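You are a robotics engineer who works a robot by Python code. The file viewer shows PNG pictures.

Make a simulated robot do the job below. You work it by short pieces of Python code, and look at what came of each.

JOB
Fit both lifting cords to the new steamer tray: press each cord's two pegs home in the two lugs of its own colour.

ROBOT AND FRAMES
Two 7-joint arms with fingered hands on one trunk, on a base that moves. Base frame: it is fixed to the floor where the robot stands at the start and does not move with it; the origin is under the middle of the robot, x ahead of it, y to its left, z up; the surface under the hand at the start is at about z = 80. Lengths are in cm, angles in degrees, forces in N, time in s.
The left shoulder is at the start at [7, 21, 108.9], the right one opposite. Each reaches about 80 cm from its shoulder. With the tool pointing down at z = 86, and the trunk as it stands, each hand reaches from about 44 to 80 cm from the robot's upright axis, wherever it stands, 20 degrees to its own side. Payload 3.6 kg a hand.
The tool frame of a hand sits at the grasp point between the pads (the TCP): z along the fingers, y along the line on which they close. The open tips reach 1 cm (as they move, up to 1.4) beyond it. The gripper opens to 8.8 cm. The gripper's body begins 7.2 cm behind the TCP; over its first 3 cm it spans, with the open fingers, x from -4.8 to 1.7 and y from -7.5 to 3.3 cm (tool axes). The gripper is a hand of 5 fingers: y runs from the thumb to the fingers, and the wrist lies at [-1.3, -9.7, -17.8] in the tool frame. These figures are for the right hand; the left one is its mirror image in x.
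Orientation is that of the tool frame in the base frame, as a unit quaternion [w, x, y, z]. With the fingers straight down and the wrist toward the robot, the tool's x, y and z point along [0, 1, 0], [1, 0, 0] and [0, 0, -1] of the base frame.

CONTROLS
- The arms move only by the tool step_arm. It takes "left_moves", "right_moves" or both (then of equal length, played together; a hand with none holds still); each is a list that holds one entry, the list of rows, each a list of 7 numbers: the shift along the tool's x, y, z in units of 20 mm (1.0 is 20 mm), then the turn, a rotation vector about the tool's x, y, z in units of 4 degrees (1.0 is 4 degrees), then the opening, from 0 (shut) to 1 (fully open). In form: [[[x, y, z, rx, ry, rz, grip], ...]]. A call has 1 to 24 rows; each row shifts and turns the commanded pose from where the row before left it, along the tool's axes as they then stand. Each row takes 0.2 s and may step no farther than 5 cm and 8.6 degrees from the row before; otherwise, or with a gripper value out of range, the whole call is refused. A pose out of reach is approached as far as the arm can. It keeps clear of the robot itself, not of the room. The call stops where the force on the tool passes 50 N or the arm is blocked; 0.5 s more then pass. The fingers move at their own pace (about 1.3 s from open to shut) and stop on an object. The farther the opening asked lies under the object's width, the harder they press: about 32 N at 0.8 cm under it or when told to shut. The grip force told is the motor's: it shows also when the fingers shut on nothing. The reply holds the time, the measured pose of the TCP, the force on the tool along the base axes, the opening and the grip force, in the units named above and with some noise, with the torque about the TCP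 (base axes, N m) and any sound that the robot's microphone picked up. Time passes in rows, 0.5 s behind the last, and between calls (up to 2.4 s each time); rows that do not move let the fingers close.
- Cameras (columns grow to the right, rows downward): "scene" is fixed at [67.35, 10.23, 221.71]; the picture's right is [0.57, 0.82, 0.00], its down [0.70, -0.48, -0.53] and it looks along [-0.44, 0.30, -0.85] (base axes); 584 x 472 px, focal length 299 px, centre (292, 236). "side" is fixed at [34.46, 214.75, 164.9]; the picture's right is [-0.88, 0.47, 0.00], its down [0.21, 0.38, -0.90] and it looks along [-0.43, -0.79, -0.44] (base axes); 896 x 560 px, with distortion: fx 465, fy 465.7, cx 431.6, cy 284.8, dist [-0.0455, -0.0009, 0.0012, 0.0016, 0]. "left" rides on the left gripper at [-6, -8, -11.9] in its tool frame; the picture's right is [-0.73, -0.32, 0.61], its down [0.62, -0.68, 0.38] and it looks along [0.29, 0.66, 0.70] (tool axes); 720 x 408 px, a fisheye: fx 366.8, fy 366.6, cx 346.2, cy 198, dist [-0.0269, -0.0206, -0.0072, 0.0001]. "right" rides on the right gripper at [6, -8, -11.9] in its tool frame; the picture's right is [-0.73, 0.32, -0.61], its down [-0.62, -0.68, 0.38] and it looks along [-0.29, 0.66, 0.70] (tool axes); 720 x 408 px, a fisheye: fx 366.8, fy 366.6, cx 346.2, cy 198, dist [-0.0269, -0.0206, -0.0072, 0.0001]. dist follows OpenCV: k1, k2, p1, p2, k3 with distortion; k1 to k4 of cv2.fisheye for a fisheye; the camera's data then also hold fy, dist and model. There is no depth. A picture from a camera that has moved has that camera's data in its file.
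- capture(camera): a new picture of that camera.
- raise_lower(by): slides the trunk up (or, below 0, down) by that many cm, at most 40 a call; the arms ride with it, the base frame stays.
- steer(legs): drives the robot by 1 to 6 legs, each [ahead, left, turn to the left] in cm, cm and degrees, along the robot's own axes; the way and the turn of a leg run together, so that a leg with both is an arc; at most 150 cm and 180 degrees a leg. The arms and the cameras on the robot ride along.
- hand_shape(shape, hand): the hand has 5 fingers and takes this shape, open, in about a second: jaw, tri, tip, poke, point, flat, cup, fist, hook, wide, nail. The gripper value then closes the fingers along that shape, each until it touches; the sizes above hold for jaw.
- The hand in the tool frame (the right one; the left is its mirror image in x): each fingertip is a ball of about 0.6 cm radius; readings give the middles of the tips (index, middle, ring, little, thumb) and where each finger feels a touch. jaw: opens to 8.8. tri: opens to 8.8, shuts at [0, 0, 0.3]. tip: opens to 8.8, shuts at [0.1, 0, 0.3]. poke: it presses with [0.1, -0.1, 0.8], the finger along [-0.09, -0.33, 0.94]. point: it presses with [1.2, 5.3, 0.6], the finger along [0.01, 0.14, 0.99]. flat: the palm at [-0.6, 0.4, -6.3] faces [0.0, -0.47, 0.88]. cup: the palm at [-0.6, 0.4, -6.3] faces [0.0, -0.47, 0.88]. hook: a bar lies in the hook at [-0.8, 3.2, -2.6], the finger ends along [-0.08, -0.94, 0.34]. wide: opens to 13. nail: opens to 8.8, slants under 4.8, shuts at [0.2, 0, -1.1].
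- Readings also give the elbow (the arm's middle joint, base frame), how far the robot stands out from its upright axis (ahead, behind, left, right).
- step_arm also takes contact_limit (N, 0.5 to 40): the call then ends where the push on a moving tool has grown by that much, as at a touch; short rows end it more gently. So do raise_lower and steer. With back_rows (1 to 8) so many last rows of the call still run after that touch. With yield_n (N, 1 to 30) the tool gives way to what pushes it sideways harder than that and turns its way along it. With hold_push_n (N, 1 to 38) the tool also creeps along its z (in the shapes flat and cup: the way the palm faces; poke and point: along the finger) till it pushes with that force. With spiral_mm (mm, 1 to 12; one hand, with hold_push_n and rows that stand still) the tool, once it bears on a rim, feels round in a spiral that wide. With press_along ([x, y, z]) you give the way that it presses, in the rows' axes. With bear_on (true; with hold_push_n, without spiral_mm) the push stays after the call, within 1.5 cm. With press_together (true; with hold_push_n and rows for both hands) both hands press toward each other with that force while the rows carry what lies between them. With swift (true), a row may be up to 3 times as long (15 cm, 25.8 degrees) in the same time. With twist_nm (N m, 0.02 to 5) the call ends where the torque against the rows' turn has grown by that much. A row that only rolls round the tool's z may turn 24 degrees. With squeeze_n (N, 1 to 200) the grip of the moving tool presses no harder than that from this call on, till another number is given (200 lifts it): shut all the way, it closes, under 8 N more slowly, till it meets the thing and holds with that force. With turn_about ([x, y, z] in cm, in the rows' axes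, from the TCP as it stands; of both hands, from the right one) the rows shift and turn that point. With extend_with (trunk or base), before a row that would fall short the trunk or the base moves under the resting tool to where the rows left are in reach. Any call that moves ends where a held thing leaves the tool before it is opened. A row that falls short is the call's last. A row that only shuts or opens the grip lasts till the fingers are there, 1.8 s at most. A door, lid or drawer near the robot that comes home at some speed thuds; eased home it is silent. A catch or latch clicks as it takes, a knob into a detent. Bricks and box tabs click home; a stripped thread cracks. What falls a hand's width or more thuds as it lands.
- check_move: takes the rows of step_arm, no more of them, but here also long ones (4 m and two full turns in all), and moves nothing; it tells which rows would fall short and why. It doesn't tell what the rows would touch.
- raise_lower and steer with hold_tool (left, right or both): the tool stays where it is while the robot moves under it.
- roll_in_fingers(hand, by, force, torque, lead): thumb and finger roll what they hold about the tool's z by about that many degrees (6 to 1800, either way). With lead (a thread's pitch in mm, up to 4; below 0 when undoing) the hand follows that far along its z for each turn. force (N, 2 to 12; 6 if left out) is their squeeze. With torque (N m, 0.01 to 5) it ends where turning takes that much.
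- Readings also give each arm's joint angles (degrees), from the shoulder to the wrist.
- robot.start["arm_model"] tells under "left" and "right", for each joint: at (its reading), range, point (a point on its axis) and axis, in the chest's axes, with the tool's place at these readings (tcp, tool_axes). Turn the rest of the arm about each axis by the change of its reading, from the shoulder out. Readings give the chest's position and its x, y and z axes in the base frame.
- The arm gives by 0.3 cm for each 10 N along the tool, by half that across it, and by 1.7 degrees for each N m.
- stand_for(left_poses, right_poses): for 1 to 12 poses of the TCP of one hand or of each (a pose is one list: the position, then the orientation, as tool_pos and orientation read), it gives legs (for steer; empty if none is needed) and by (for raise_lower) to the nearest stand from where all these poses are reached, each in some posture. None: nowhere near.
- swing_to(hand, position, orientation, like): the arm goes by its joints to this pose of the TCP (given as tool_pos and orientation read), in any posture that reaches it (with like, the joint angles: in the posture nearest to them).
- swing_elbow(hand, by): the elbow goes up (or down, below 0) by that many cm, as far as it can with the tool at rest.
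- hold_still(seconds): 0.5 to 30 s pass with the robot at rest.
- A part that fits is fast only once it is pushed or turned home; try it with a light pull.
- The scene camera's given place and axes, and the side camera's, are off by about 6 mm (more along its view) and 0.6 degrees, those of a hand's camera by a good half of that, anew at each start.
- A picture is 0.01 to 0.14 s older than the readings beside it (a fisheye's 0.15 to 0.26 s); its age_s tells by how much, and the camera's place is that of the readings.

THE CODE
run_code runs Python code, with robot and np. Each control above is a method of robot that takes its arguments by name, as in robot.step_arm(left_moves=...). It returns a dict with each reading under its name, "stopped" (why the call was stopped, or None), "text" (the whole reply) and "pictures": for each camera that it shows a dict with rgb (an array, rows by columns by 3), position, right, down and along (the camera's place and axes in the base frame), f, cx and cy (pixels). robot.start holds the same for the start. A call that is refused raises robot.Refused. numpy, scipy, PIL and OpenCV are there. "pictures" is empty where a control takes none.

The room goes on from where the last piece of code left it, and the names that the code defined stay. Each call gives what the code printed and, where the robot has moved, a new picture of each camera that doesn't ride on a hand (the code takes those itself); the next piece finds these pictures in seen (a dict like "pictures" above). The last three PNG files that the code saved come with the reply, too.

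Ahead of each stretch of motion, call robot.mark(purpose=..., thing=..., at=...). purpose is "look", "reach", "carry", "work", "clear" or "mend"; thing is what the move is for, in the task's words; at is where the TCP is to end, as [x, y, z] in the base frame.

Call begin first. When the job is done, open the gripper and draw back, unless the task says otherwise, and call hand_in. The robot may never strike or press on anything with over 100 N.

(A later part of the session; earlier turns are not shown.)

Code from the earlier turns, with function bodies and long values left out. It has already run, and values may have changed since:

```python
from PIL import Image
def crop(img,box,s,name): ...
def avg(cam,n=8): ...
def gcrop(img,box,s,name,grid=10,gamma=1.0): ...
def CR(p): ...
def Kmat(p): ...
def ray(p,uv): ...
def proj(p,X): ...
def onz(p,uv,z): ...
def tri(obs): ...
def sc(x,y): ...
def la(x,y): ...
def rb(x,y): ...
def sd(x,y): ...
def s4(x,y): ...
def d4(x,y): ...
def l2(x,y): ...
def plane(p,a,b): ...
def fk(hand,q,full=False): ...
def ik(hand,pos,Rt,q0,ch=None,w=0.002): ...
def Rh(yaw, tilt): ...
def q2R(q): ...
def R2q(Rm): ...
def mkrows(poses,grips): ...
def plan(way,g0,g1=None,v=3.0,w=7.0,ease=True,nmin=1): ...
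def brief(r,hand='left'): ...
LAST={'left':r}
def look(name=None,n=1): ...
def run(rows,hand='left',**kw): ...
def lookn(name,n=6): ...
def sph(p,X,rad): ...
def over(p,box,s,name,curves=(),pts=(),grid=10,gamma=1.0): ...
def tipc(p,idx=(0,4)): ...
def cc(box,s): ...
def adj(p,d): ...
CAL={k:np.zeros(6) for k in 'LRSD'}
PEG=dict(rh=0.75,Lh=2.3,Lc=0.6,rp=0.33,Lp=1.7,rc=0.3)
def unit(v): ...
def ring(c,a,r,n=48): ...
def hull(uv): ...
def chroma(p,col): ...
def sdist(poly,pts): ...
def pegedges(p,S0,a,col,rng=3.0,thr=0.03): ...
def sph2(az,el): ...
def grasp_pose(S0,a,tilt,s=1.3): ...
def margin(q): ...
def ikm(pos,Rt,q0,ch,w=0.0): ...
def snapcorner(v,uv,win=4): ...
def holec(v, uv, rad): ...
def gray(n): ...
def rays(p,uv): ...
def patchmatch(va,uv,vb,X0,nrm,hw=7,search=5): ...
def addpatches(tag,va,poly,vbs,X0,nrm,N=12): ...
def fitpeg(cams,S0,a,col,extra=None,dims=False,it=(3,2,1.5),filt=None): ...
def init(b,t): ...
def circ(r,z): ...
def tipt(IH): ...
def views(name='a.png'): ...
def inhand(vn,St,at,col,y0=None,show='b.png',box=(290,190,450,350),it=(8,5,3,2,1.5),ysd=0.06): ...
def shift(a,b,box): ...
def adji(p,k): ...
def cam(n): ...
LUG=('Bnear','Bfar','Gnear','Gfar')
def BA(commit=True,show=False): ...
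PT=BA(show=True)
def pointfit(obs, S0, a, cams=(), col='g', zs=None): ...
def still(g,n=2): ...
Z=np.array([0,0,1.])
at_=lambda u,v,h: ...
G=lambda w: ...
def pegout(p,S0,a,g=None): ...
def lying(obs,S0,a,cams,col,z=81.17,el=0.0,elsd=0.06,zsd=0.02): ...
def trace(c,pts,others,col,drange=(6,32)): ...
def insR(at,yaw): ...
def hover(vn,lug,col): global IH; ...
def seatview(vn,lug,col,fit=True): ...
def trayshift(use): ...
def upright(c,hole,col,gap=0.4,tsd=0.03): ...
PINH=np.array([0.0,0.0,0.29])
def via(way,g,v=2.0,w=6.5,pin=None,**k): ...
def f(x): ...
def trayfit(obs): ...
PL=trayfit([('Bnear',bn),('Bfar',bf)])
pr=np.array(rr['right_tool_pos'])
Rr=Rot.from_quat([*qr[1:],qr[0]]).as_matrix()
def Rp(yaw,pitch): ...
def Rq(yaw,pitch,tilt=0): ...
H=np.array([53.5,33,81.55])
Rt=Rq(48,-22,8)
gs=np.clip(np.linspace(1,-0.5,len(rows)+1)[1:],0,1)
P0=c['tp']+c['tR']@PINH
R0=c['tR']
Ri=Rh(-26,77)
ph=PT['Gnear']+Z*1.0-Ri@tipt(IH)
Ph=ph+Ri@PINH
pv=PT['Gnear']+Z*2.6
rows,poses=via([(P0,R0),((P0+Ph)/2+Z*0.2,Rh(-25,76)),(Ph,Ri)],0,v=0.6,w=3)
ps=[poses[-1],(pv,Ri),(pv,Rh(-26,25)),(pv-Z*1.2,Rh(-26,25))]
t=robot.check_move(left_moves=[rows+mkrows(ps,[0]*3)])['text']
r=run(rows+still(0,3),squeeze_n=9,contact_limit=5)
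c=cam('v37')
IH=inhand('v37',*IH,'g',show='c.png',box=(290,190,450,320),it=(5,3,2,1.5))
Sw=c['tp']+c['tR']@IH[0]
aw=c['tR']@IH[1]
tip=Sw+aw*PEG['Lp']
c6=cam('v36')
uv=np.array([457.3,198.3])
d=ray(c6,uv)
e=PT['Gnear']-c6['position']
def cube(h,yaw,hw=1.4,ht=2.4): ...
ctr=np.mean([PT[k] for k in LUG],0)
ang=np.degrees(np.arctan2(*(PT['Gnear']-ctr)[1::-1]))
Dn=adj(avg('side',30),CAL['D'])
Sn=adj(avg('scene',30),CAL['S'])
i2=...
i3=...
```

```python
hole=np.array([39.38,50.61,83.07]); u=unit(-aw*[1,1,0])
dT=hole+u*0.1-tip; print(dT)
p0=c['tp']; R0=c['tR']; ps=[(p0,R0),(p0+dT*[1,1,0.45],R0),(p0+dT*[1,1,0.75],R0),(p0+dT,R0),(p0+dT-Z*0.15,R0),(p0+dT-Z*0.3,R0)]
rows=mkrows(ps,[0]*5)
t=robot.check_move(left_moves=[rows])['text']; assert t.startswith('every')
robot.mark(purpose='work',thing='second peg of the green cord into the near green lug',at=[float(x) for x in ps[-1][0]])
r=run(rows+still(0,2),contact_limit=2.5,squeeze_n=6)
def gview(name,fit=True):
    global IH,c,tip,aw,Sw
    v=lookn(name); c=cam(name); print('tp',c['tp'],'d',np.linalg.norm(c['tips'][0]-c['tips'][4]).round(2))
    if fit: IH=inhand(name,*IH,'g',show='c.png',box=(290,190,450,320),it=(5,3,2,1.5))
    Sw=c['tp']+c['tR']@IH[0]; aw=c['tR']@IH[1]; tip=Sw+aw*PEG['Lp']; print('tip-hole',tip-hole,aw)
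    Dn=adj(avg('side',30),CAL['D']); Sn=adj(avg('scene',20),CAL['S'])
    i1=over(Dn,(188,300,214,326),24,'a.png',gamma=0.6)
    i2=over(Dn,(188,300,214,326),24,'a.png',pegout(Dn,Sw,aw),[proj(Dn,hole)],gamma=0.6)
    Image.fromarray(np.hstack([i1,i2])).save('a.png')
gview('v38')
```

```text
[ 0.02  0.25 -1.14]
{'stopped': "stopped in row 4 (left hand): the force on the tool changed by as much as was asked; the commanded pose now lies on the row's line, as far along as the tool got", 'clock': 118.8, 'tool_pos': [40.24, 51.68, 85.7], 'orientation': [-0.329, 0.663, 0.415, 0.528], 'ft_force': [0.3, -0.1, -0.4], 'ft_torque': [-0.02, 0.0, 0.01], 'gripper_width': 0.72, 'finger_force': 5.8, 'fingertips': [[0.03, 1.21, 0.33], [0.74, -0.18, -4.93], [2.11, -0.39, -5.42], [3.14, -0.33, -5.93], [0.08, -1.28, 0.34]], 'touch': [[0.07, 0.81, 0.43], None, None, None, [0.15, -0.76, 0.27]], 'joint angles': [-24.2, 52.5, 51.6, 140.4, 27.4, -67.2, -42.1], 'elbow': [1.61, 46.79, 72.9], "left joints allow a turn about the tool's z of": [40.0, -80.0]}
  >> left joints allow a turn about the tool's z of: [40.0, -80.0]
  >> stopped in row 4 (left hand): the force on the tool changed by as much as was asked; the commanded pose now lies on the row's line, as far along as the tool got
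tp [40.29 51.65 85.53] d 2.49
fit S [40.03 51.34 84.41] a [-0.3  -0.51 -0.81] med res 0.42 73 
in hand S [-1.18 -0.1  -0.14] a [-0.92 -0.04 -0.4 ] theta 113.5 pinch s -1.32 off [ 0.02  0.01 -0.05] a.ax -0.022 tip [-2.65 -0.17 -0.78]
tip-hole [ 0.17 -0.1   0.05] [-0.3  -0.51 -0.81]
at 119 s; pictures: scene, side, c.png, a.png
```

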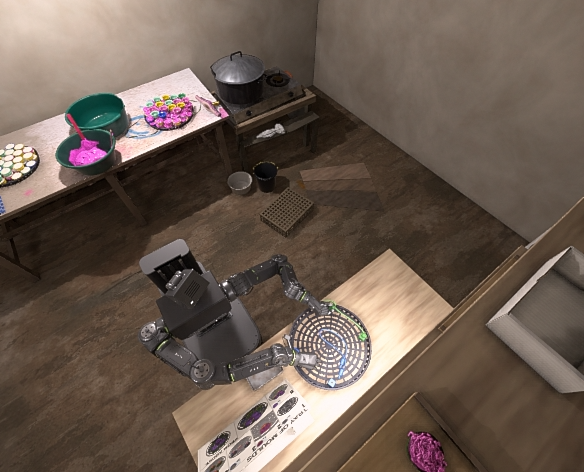

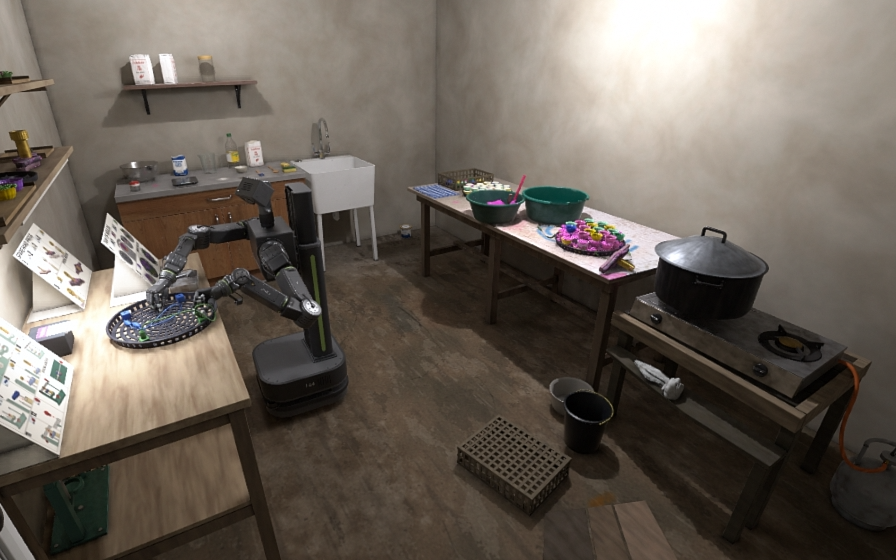

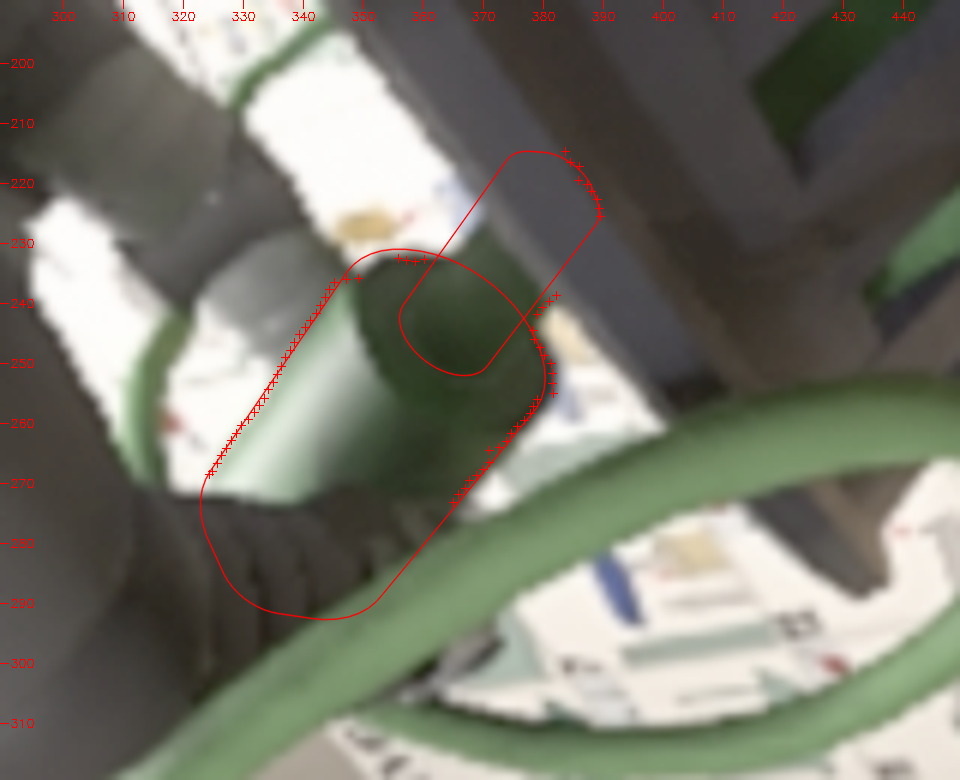

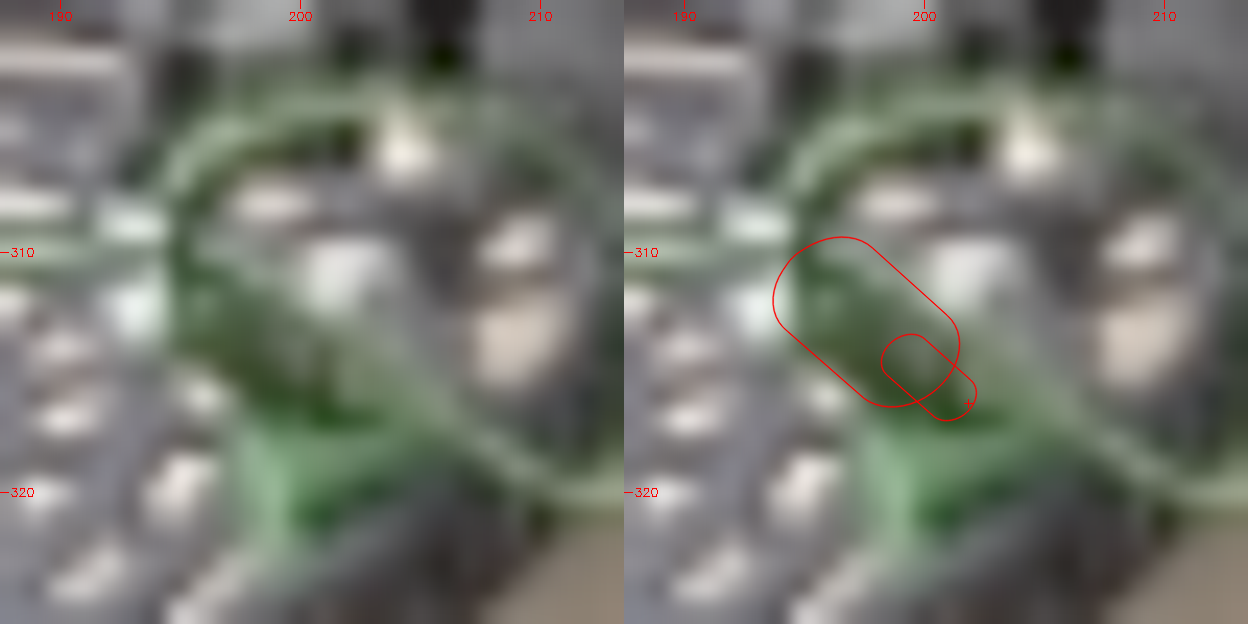

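```python
P0=c['tp']+c['tR']@PINH; R0=c['tR']; print(P0)
hx=np.array([39.33,50.6]); u=unit(P0[:2]-hx); L=2.93
way=[(P0,R0)]
for al,z,tl in[(33,85.25,77),(27,85.36,77),(20,85.46,76),(13,85.5,73),(6,85.48,69),(0,85.42,65)]:
    way.append((np.array([*(hx+u*L*np.sin(np.radians(al))),z]),Rh(-26,tl)))
ps=[(p-R_@PINH,R_) for p,R_ in way]; rows=mkrows(ps,[0]*6)
t=robot.check_move(left_moves=[rows])['text']; print(t[:200]); assert t.startswith('every')
r=run(rows+still(0,3),contact_limit=7)
gview('v39',fit=False)
over(c,(290,170,450,320),6,'c.png',pts=[proj(c,hole)],gamma=0.55)
```

```text
[40.42 51.9  85.46]
every row is in reach
left fingertips at the last pose, as now bent (base frame): [[40.4, 50.1, 85.5], [37.2, 46.7, 88.4], [37.0, 46.8, 89.9], [37.1, 46.8, 91.0], [38.2, 51.1, 85.6]]
{'stopped': None, 'clock': 120.8, 'tool_pos': [39.24, 50.28, 85.62], 'orientation': [-0.284, 0.715, 0.448, 0.455], 'ft_force': [0.6, -0.1, 0.5], 'mean force': [0.77, -0.06, -0.31], 'ft_torque': [-0.01, -0.02, -0.03], 'gripper_width': 0.72, 'finger_force': 5.4, 'fingertips': [[0.03, 1.21, 0.33], [0.74, -0.18, -4.93], [2.11, -0.39, -5.42], [3.14, -0.33, -5.93], [0.08, -1.28, 0.34]], 'touch': [[0.09, 0.86, 0.42], None, None, None, [0.12, -0.79, 0.33]], 'joint angles': [-24.9, 58.3, 57.7, 140.0, 41.4, -77.0, -35.4], 'elbow': [2.46, 48.44, 75.76], "left joints allow a turn about the tool's z of": [30.0, -20.0]}
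  >> left joints allow a turn about the tool's z of: [30.0, -20.0]
tp [39.29 50.3  85.65] d 2.49
tip-hole [-1.04 -1.89  0.51] [-0.36 -0.66 -0.66]
at 121 s; pictures: scene, side, a.png, c.png
```

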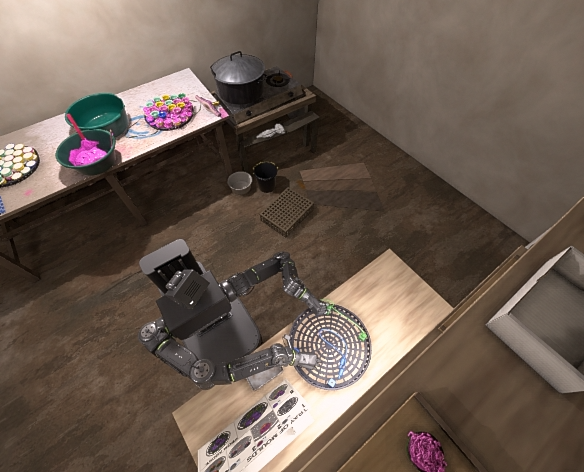

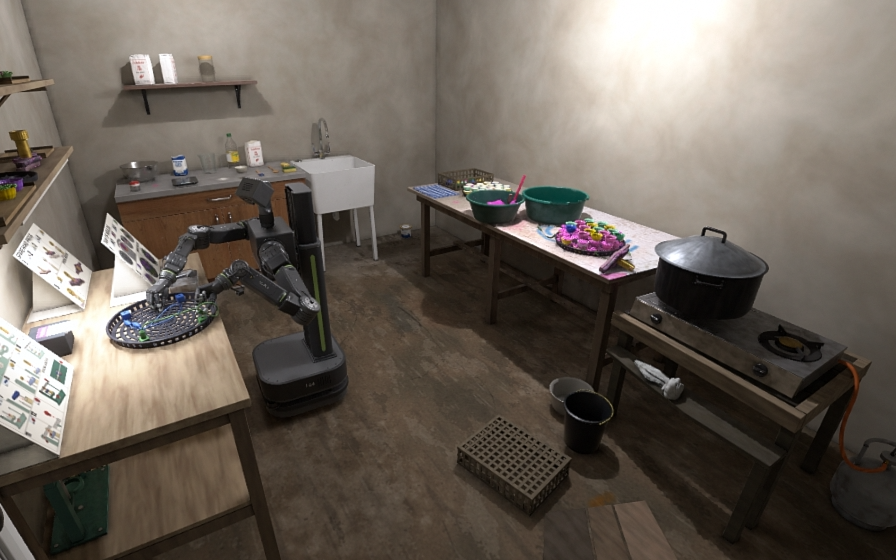

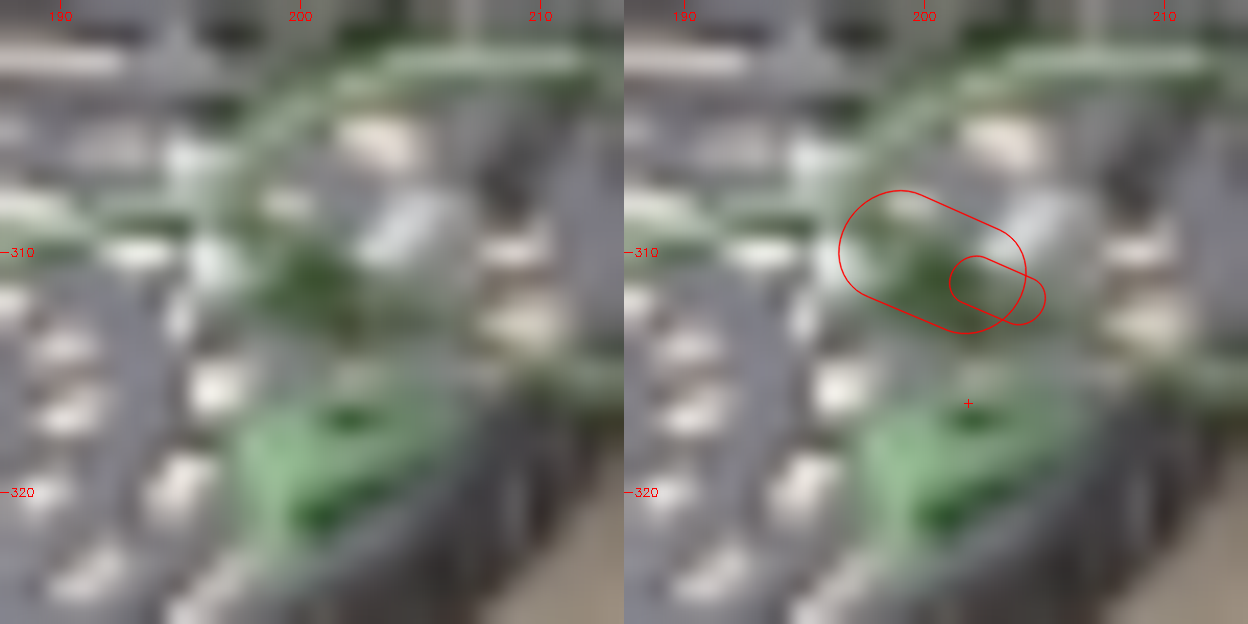

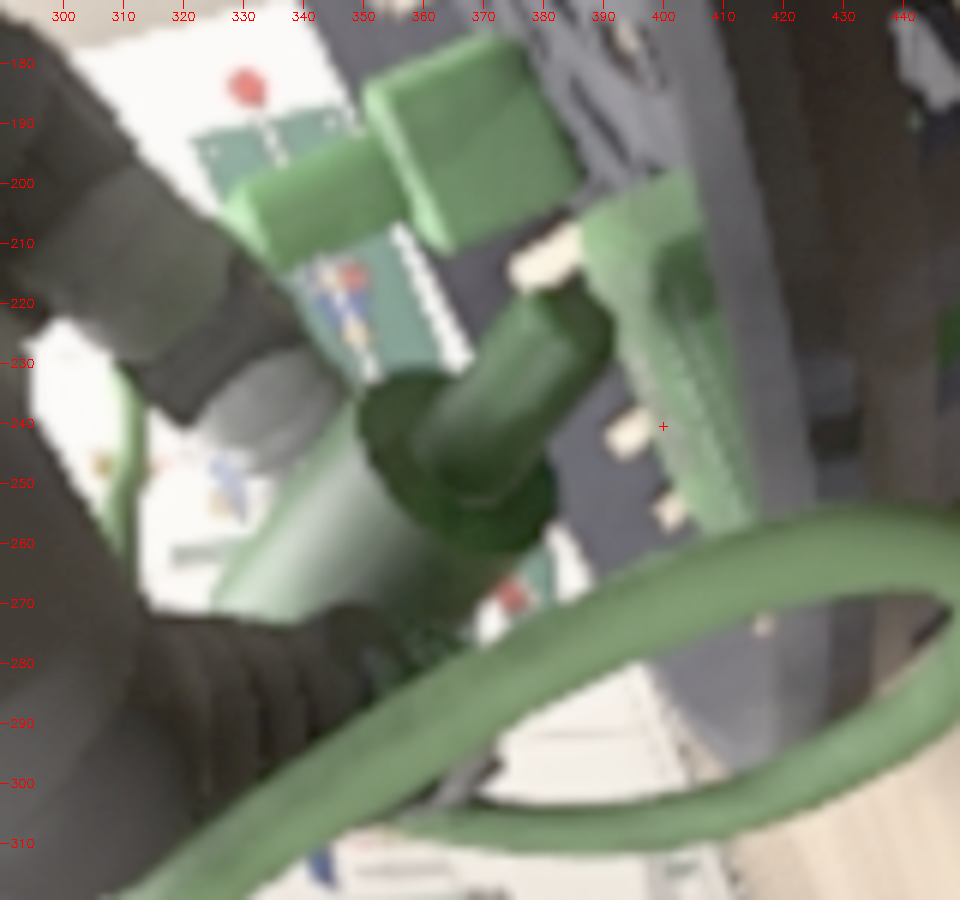

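```python
IH=inhand('v39',*IH,'g',show=None,it=(5,3,2,1.5))
c4=cam('v34'); h4=np.array([41.53,52.19,82.84])
i1=over(c4,(520,65,665,205),5,'b.png',[proj(c4,x) for x in cube(h4,2.3+9.2,1.3)],gamma=0.6)
h6=np.array([39.50,50.70,83.03])
i2=over(c6,(400,115,545,255),5,'b.png',[proj(c6,x) for x in cube(h6,2.3+13.8,1.3)],gamma=0.6)
i3=over(c,(330,160,475,300),5,'b.png',[proj(c,x) for x in cube(np.array([39.45,50.66,82.9]),2.3+13.8,1.3)]+pegout(c,c['tp']+c['tR']@IH[0],c['tR']@IH[1]),gamma=0.6)
Image.fromarray(np.hstack([i1,i2,i3])).save('b.png')
hole=np.array([39.45,50.66,82.9]); n=np.array([np.cos(np.radians(16)),np.sin(np.radians(16)),0])
P0=c['tp']+c['tR']@PINH; R0=c['tR']
for yaw in(-45,-52,-60):
    u=np.array([-np.sin(np.radians(yaw)),np.cos(np.radians(yaw)),0]); Ra=Rh(yaw,72); off=Ra@(tipt(IH)-PINH)
    T1=hole+n*2.2; T2=hole+n*1.66; T1[2]=T2[2]=82.15
    way=[(P0,R0),((T1+Z*1.6-off+P0)/2+Z*0.5,Rh((yaw-26)/2,69)),(T1+Z*1.3-off,Ra),(T1-off,Ra),(T2-off,Ra)]
    for al,tl in[(30,70),(20,67),(10,63),(0,59),(-4,57)]: way.append((T2+2.93*(u*np.sin(np.radians(al))+Z*np.cos(np.radians(al))),Rh(yaw,tl)))
    way+=[(hole+Z*3.5,Rh(yaw,57)),(hole+Z*1.7,Rh(yaw,57)),(hole+Z*1.7,Rh(yaw,27)),(hole+Z*3,Rh(yaw,27))]
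    ps=[(p-R_@PINH,R_) for p,R_ in way]
    print(yaw,off,robot.check_move(left_moves=[mkrows(ps,[0]*len(ps))])['text'].split('\n')[0][:200])
```

```text
fit S [38.85 49.77 84.58] a [-0.41 -0.64 -0.66] med res 0.41 96 
in hand S [-1.25 -0.17 -0.15] a [-0.91 -0.09 -0.4 ] theta 113.6 pinch s -1.4 off [ 0.03  0.01 -0.07] a.ax -0.071 tip [-2.72 -0.32 -0.79]
-45 [-1.54 -1.1  -2.25] every row is in reach
-52 [-1.67 -0.9  -2.25] every row is in reach
-60 [-1.78 -0.66 -2.25] every row is in reach
at 121 s; pictures: scene, side
```

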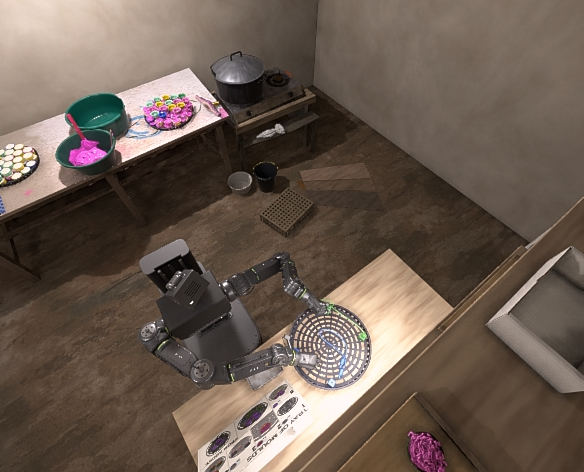

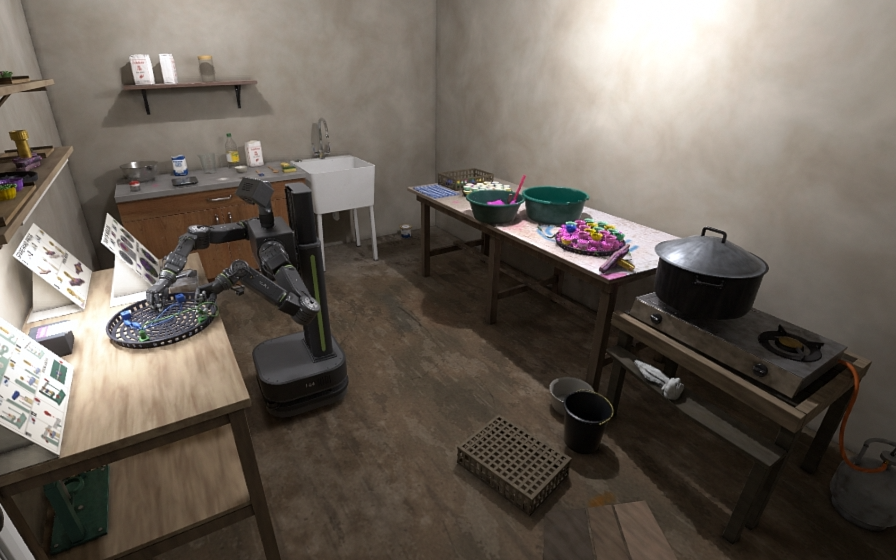

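View b.png

```text
The path b.png is not an absolute path, it should start with `/`. Maybe you meant /b.png?
```

```python
Image.fromarray(np.hstack([i1,i2,i3])).resize((1740,560)).save('a.png')
```

```text
at 121 s; pictures: a.png
```

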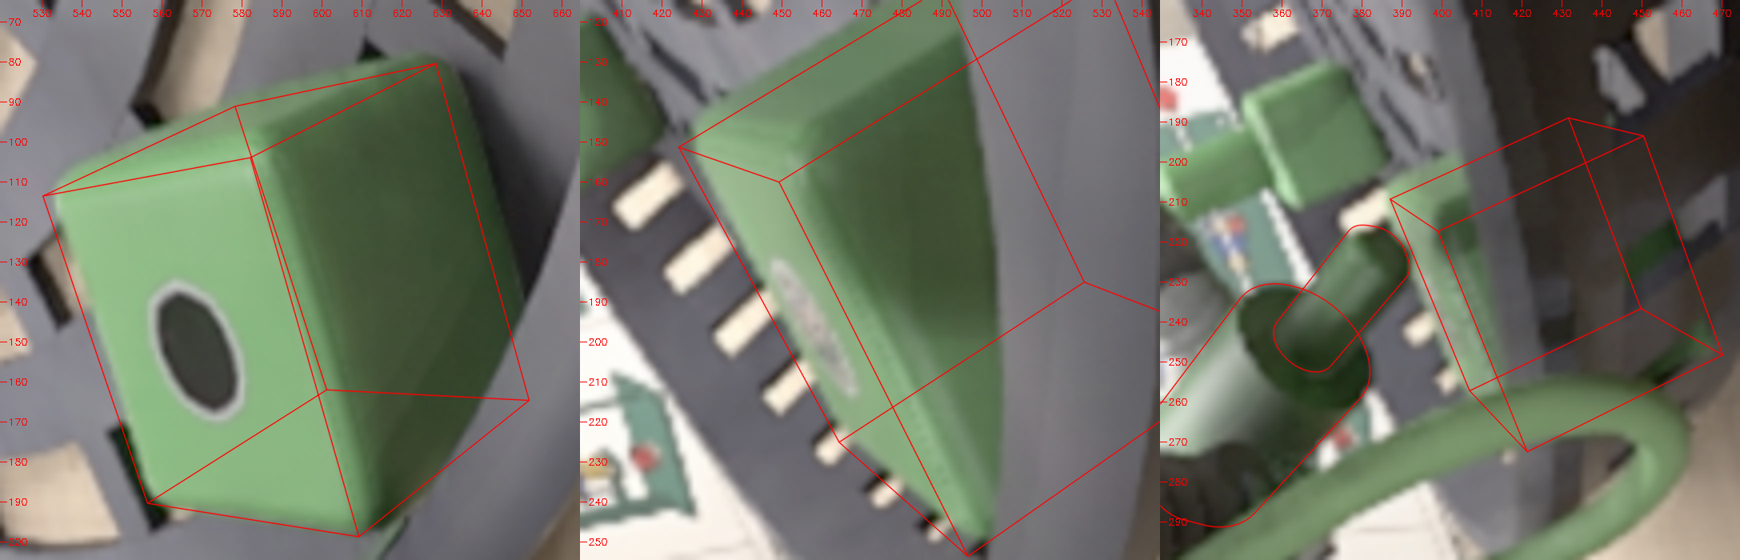

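```python
robot.mark(purpose='work',thing='steamer tray (hold it down)',at=[53.2,32.7,81.1])
r=run(still(0,3),hand='right',hold_push_n=18,press_along=[float(x) for x in Rt.T@-Z],bear_on=True)
yaw=-50; u=np.array([-np.sin(np.radians(yaw)),np.cos(np.radians(yaw)),0]); yv=np.cross(u,Z); Ra=Rh(yaw,72); off=Ra@(tipt(IH)-PINH); L=2.98
T1=hole+n*2.2; T2=hole+n*1.68; T1[2]=T2[2]=82.15
way=[(P0,R0),((T1+Z*1.6-off+P0)/2+Z*0.5,Rh((yaw-26)/2,69)),(T1+Z*1.3-off,Ra),(T1-off,Ra)]
rows,poses=via(way,0,v=1.2,w=6)
arc=[(T1-off,Ra),(T2-off,Ra)]
for al,tl in[(35,71),(28,70),(21,68),(14,66),(7,63),(1,60),(-4,57)]: arc.append((T2+yv*0.3+L*(u*np.sin(np.radians(al))+Z*np.cos(np.radians(al))),Rh(yaw,tl)))
rows2=mkrows([(p-R_@PINH,R_) for p,R_ in arc],[0]*len(arc))
t=robot.check_move(left_moves=[rows+rows2])['text']; print(len(rows),t[:60]); assert t.startswith('every')
robot.mark(purpose='mend',thing='second peg of the green cord (stand it upright against the lug)',at=[float(x) for x in arc[-1][0]])
r=run(rows+rows2+still(0,2),contact_limit=9,squeeze_n=5)
v=lookn('v40'); c=cam('v40'); print('d',np.linalg.norm(c['tips'][0]-c['tips'][4]))
over(c,(0,0,720,408),2,'b.png',pts=[proj(c,hole)],grid=20)
Sn,Dn=views('a.png')
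th=np.radians(60); a0=np.array([-np.sin(th),-0.05,np.cos(th)])
IH=inhand('v40',np.array([0.05,0,0.33])+a0*1.3,a0,'g',show='c.png',box=(300,190,460,330))
```

```text
{'stopped': None, 'clock': 121.6, 'tool_pos': [53.19, 32.66, 81.28], 'orientation': [0.009, 0.363, 0.909, 0.206], 'ft_force': [-0.7, 0.5, 17.3], 'mean force': [0.12, 1.22, 13.44], 'still pressing with': 18, 'ft_torque': [-0.08, -0.16, 0.05], 'gripper_width': 0.01, 'finger_force': 10.1, 'fingertips': [[0.61, 0.37, 0.41], [-1.01, 0.39, 0.19], [-2.33, 0.36, 0.05], [-3.62, 0.42, -0.97], [-0.13, -0.08, 0.0]], 'touch': [None, [-1.2, 0.06, 0.73], [-2.58, 0.15, 0.71], None, None], 'joint angles': [99.9, -18.5, -94.3, 57.2, 67.5, -36.1, 49.8], 'elbow': [34.8, -8.46, 93.77], "right joints allow a turn about the tool's z of": [20.0, -10.0]}
  >> right joints allow a turn about the tool's z of: [20.0, -10.0]
7 every row is in reach
left fingertips at the last pose, as n
{'stopped': 'stopped in row 17 (left hand): the held thing left the tool; the commanded pose is now the measured one', 'clock': 126.6, 'tool_pos': [40.8, 50.49, 85.39], 'orientation': [-0.164, 0.825, 0.301, 0.448], 'ft_force': [0.3, -0.3, -0.1], 'mean force': [0.39, 0.0, 0.45], 'ft_torque': [0.0, 0.0, 0.02], 'gripper_width': 0.0, 'finger_force': 3.4, 'fingertips': [[-0.08, 0.47, 0.44], [0.66, -0.27, -3.97], [2.03, -0.63, -4.75], [3.14, -0.66, -5.25], [-0.05, -0.56, 0.29]], 'joint angles': [-33.3, 60.7, 69.5, 124.4, 78.9, -65.7, -63.1], 'elbow': [0.61, 49.04, 77.73], "left joints allow a turn about the tool's z of": [40.0, -190.0]}
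  >> left joints allow a turn about the tool's z of: [40.0, -190.0]
  >> stopped in row 17 (left hand): the held thing left the tool; the commanded pose is now the measured one
d 1.0412972678346946
fit S [40.86 50.76 83.62] a [-0.11  0.09 -0.99] med res 0.37 28 
in hand S [-1.4  -0.23  1.1 ] a [-0.84 -0.14  0.52] theta 58.2 pinch s -1.53 off [ 0.04 -0.02  0.06] a.ax -0.038 tip [-2.75 -0.46  1.94]
at 127 s; pictures: scene, side, b.png, a.png, c.png
```

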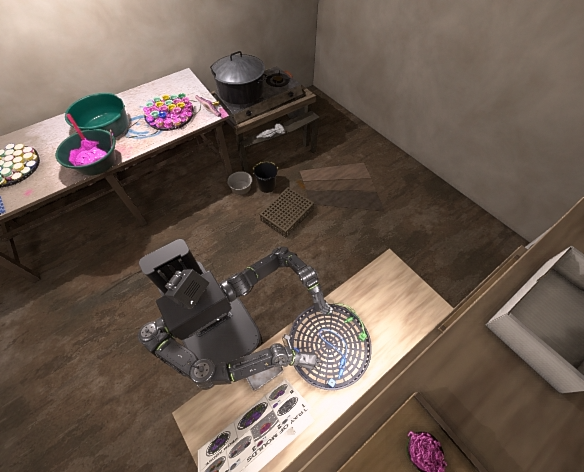

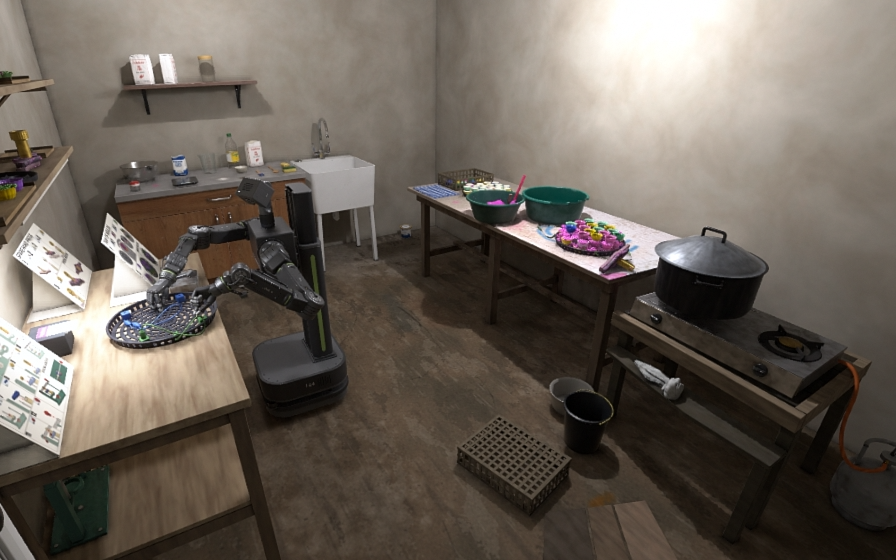

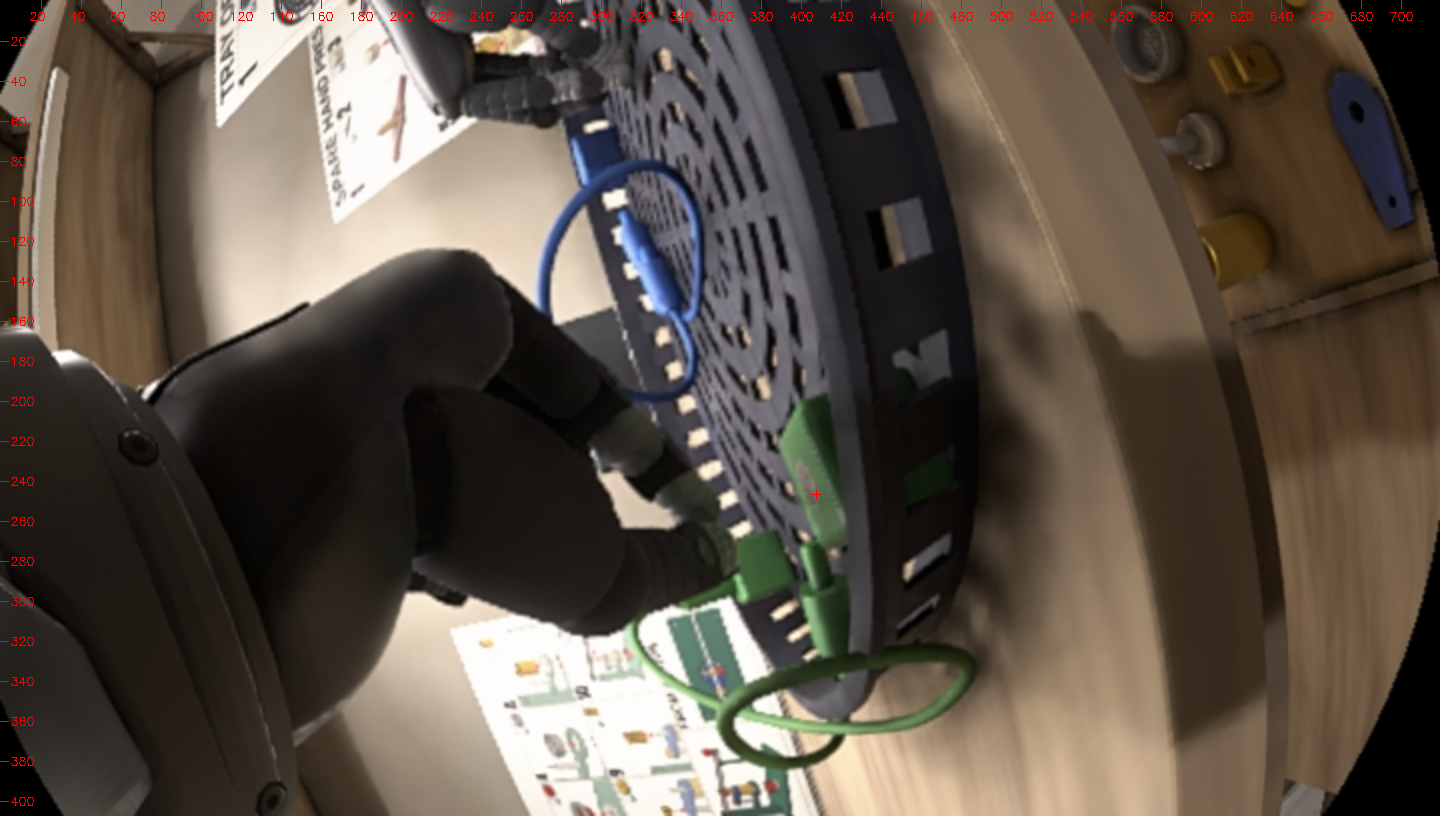

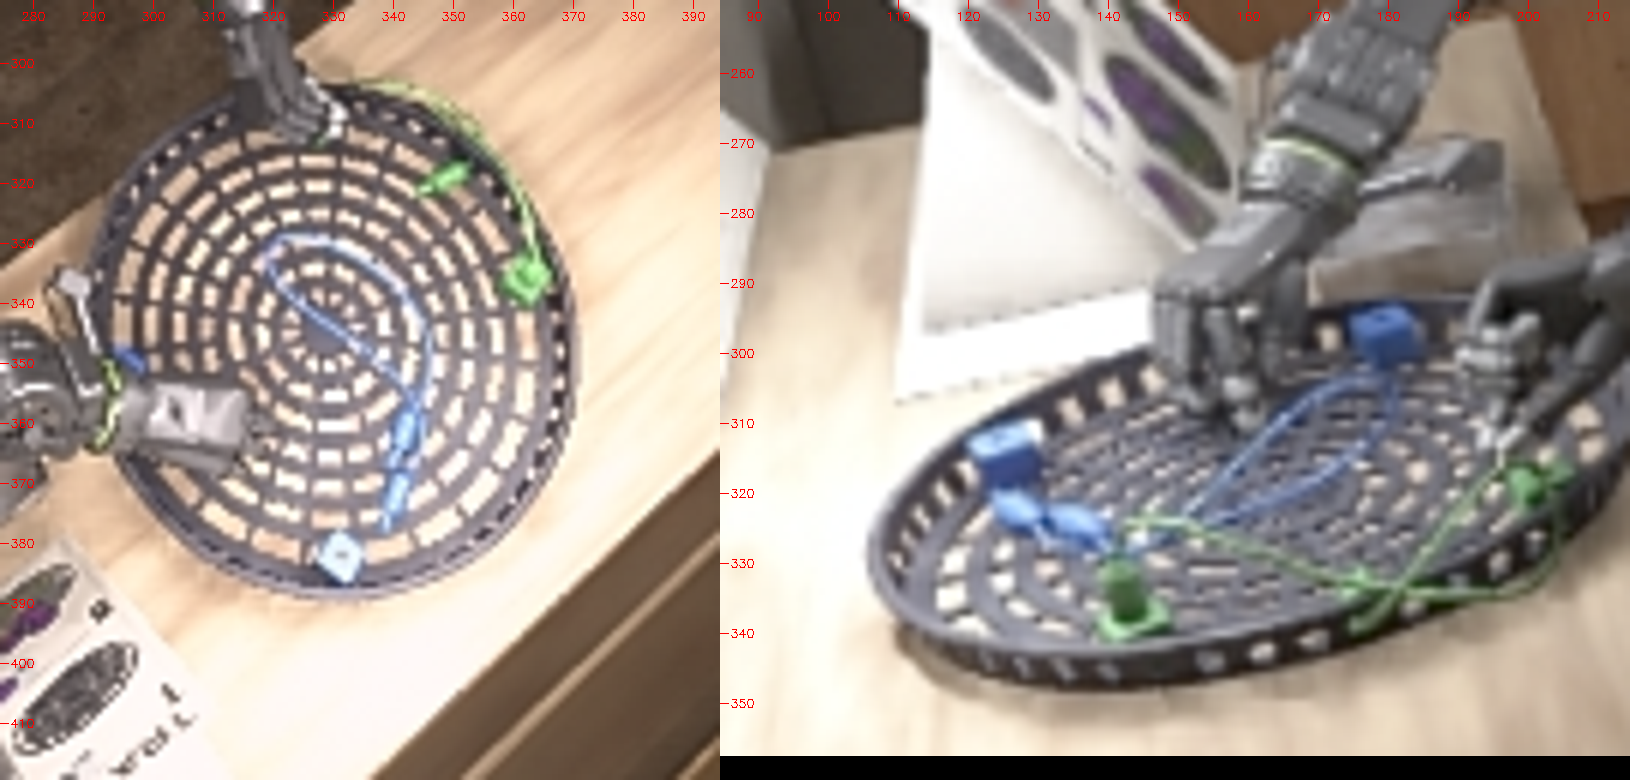

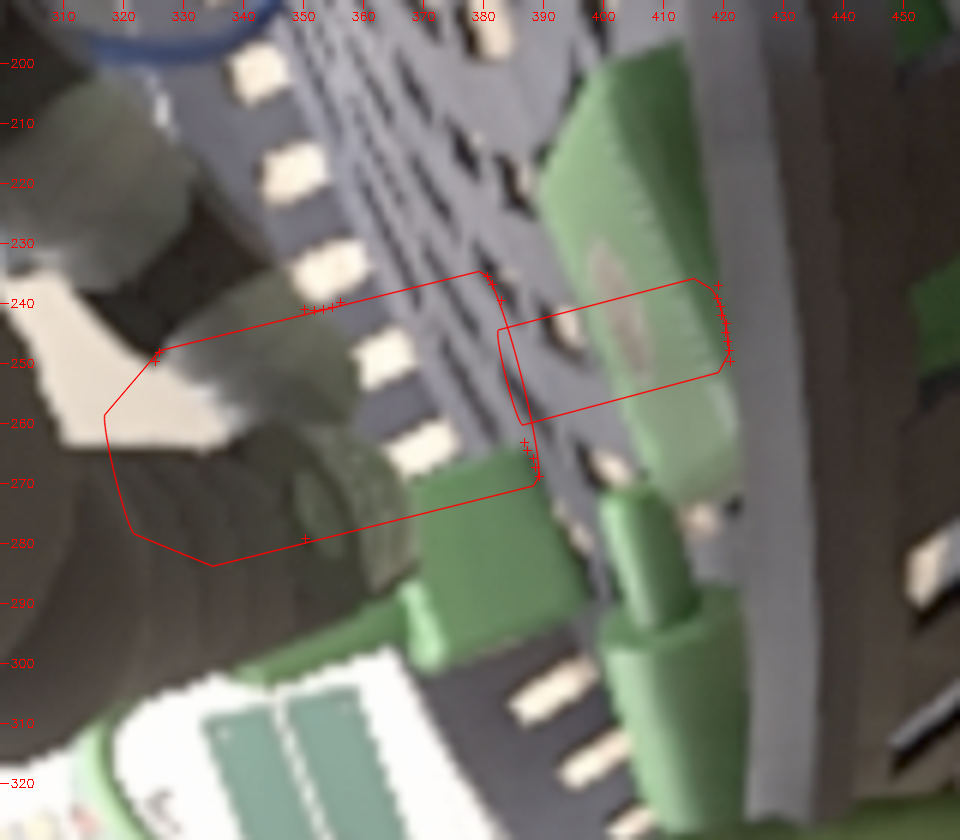

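```python
Dn=adj(avg('side',30),CAL['D']); Sn=adj(avg('scene',30),CAL['S']); v=lookn('v40'); c=cam('v40')
Tt,e=tri([(c,np.array([404.5,272.5])),(Sn,np.array([343.7,321.8]))]); print(Tt,e)
Sh,e=tri([(c,np.array([411,293.])),(Sn,np.array([346.8,320.2]))]); print(Sh,e)
obs=[(c,PEG['Lp'],np.array([404.5,272.5]),1.0),(c,0,np.array([411,293.]),1.5)]
def extra(S_,b): return np.concatenate([(proj(p,S_+b*s)-uv)/sg*0.5 for p,s,uv,sg in obs])
S4,a4,Es=fitpeg([c,Sn],Sh,unit(Tt-Sh),'g',extra=extra,it=(3,2,1.5))
print('yaw',np.degrees(np.arctan2(a4[0],-a4[1])),'el',np.degrees(np.arcsin(a4[2])),'tip',S4+a4*PEG['Lp'],'back',S4-a4*2.95)
over(c,(330,255,500,395),7,'b.png',pegout(c,S4,a4),gamma=0.6)
over(Sn,(328,298,370,340),20,'c.png',pegout(Sn,S4,a4),gamma=0.8)
over(Dn,(135,305,215,348),17,'a.png',pegout(Dn,S4,a4),gamma=0.6)
```

```text
[48.37 53.65 81.33] [array([-0., -0.]), array([ 0.1, -0.1])]
[48.63 55.23 81.29] [array([0., 0.]), array([-0.1,  0.1])]
fit S [48.28 55.12 81.46] a [-0.24 -0.97  0.01] med res 0.46 88 
yaw -13.774438469526908 el 0.6827702354951634 tip [47.9  53.56 81.48] back [48.98 57.98 81.43]
at 127 s; pictures: b.png, c.png, a.png
```

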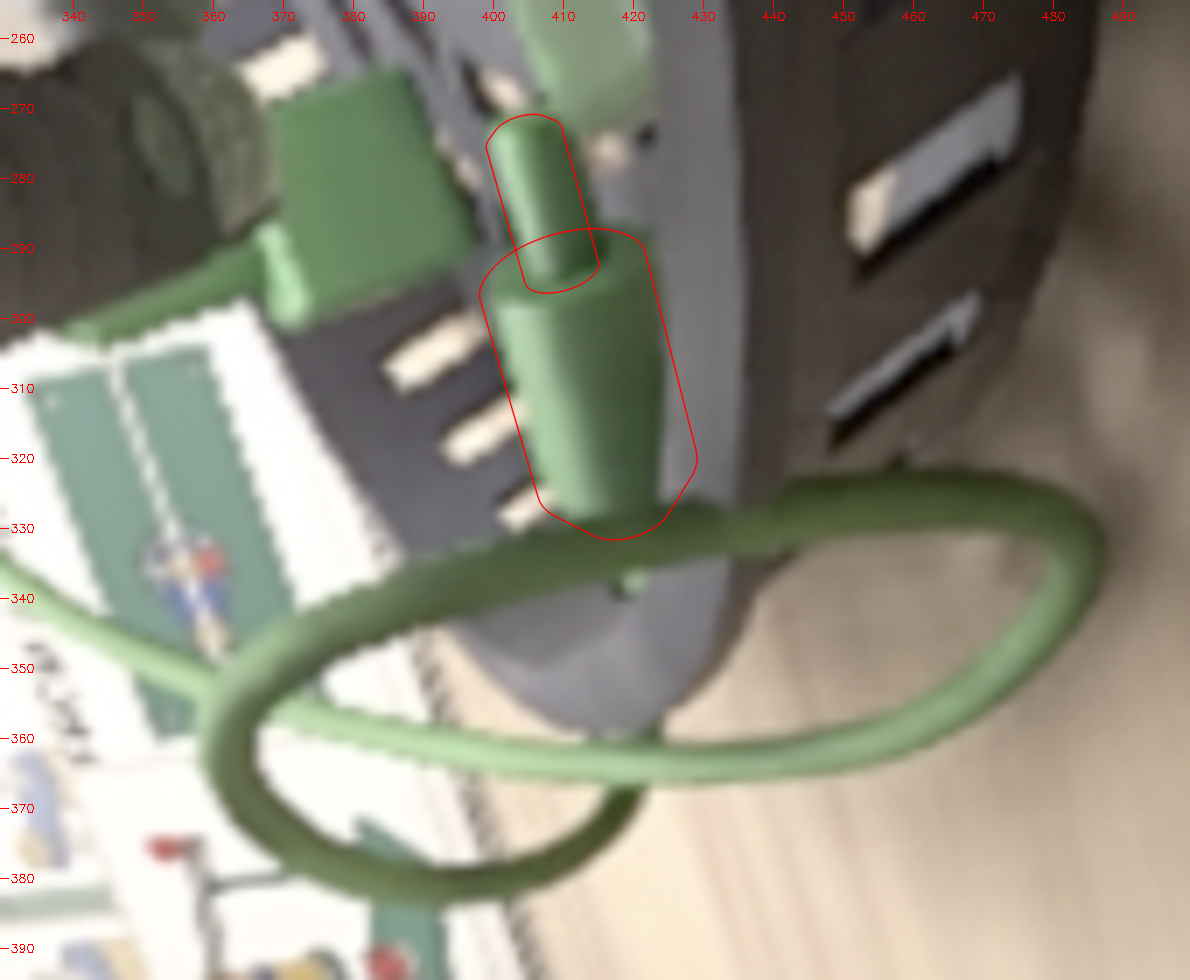

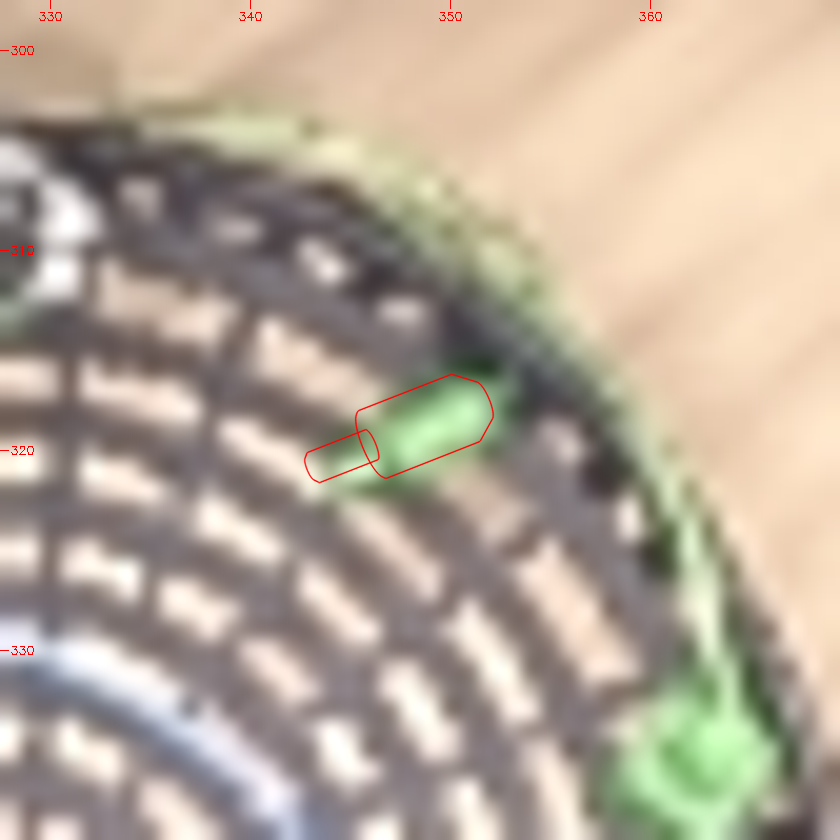

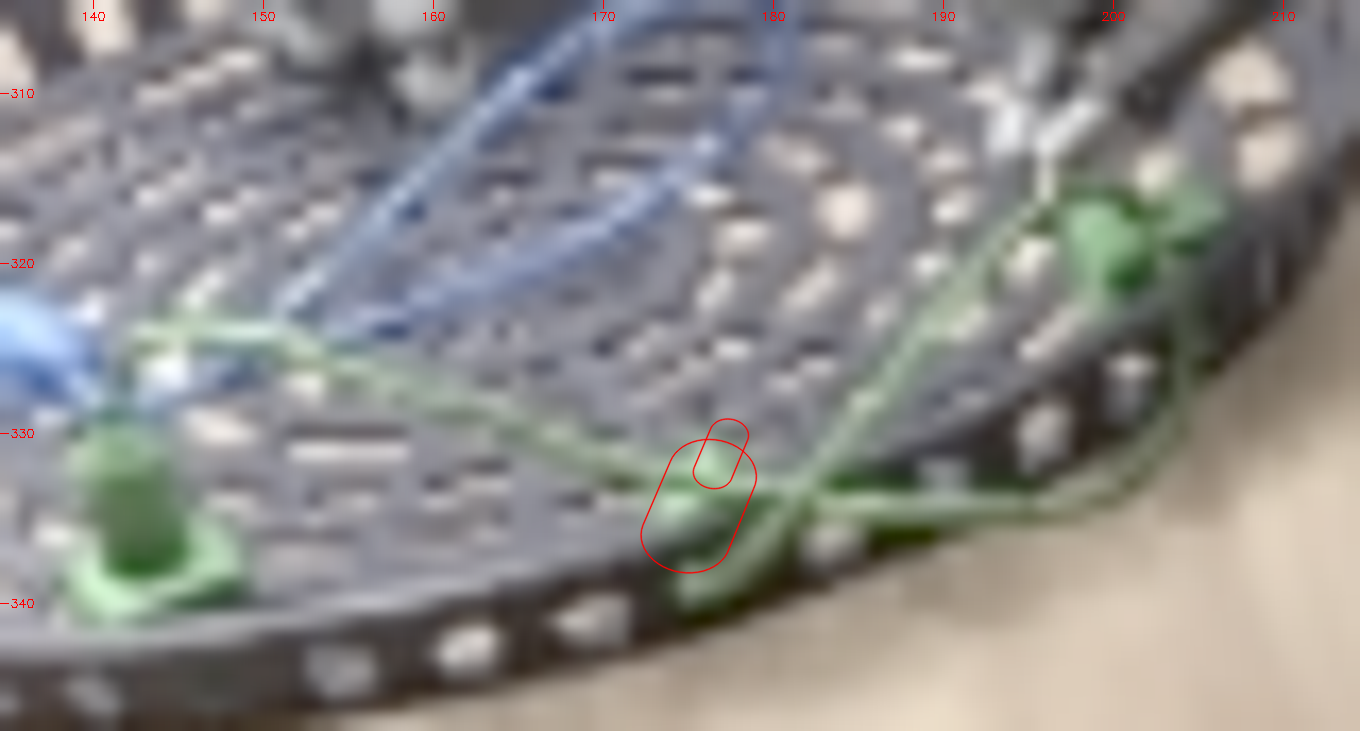

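```python
S4=np.array([48.5,55.2,81.32]); a4=unit(np.array([-0.2,-0.97,0.0]))
P0=c['tp']+c['tR']@PINH; R0=c['tR']; Pg=S4-a4*1.1; pre=Pg+a4*1.8+Z*2.4
for yaw,tl in[(-12,-15),(-12,-20),(-12,-26),(-5,-22)]:
    way=[(P0,R0),(np.array([44,51.5,86.5]),Rh(-32,25)),(pre,Rh(yaw,-10)),(Pg,Rh(yaw,tl))]
    rows,poses=via(way,G(3),v=2.5,w=7)
    print(yaw,tl,len(rows),robot.check_move(left_moves=[rows])['text'].split('\n')[0][:250])
way=[(P0,R0),(np.array([44,51.5,86.5]),Rh(-32,25)),(pre,Rh(-12,-12))]
rows,poses=via(way,G(3),v=2.5,w=6.8)
t=robot.check_move(left_moves=[rows])['text']; assert t.startswith('every')
robot.mark(purpose='mend',thing='second peg of the green cord',at=[float(x) for x in Pg])
r=run(rows+still(G(3),2))
v=lookn('v41'); c=cam('v41'); over(c,(0,0,720,408),2,'b.png',pegout(c,S4,a4),grid=20)
Sn,Dn=views('a.png')
```

```text
-12 -15 16 every row is in reach
-12 -20 16 every row is in reach
-12 -26 17 every row is in reach
-5 -22 17 every row is in reach
{'stopped': None, 'clock': 130.9, 'tool_pos': [48.32, 54.76, 83.96], 'orientation': [0.066, 0.774, 0.624, -0.08], 'ft_force': [0.5, -0.4, -0.1], 'mean force': [0.04, 0.31, 0.1], 'ft_torque': [0.0, 0.0, 0.02], 'gripper_width': 2.8, 'finger_force': 0.0, 'fingertips': [[0.0, 2.03, 0.26], [0.66, -0.27, -3.97], [2.03, -0.63, -4.75], [3.14, -0.66, -5.25], [0.05, -2.2, 0.36]], 'joint angles': [-42.7, 100.5, 55.9, 65.4, 118.4, -76.2, -24.3], 'elbow': [13.53, 50.64, 93.78], "left joints allow a turn about the tool's z of": [10.0, -120.0]}
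  >> left joints allow a turn about the tool's z of: [10.0, -120.0]
at 131 s; pictures: scene, side, b.png, a.png
```

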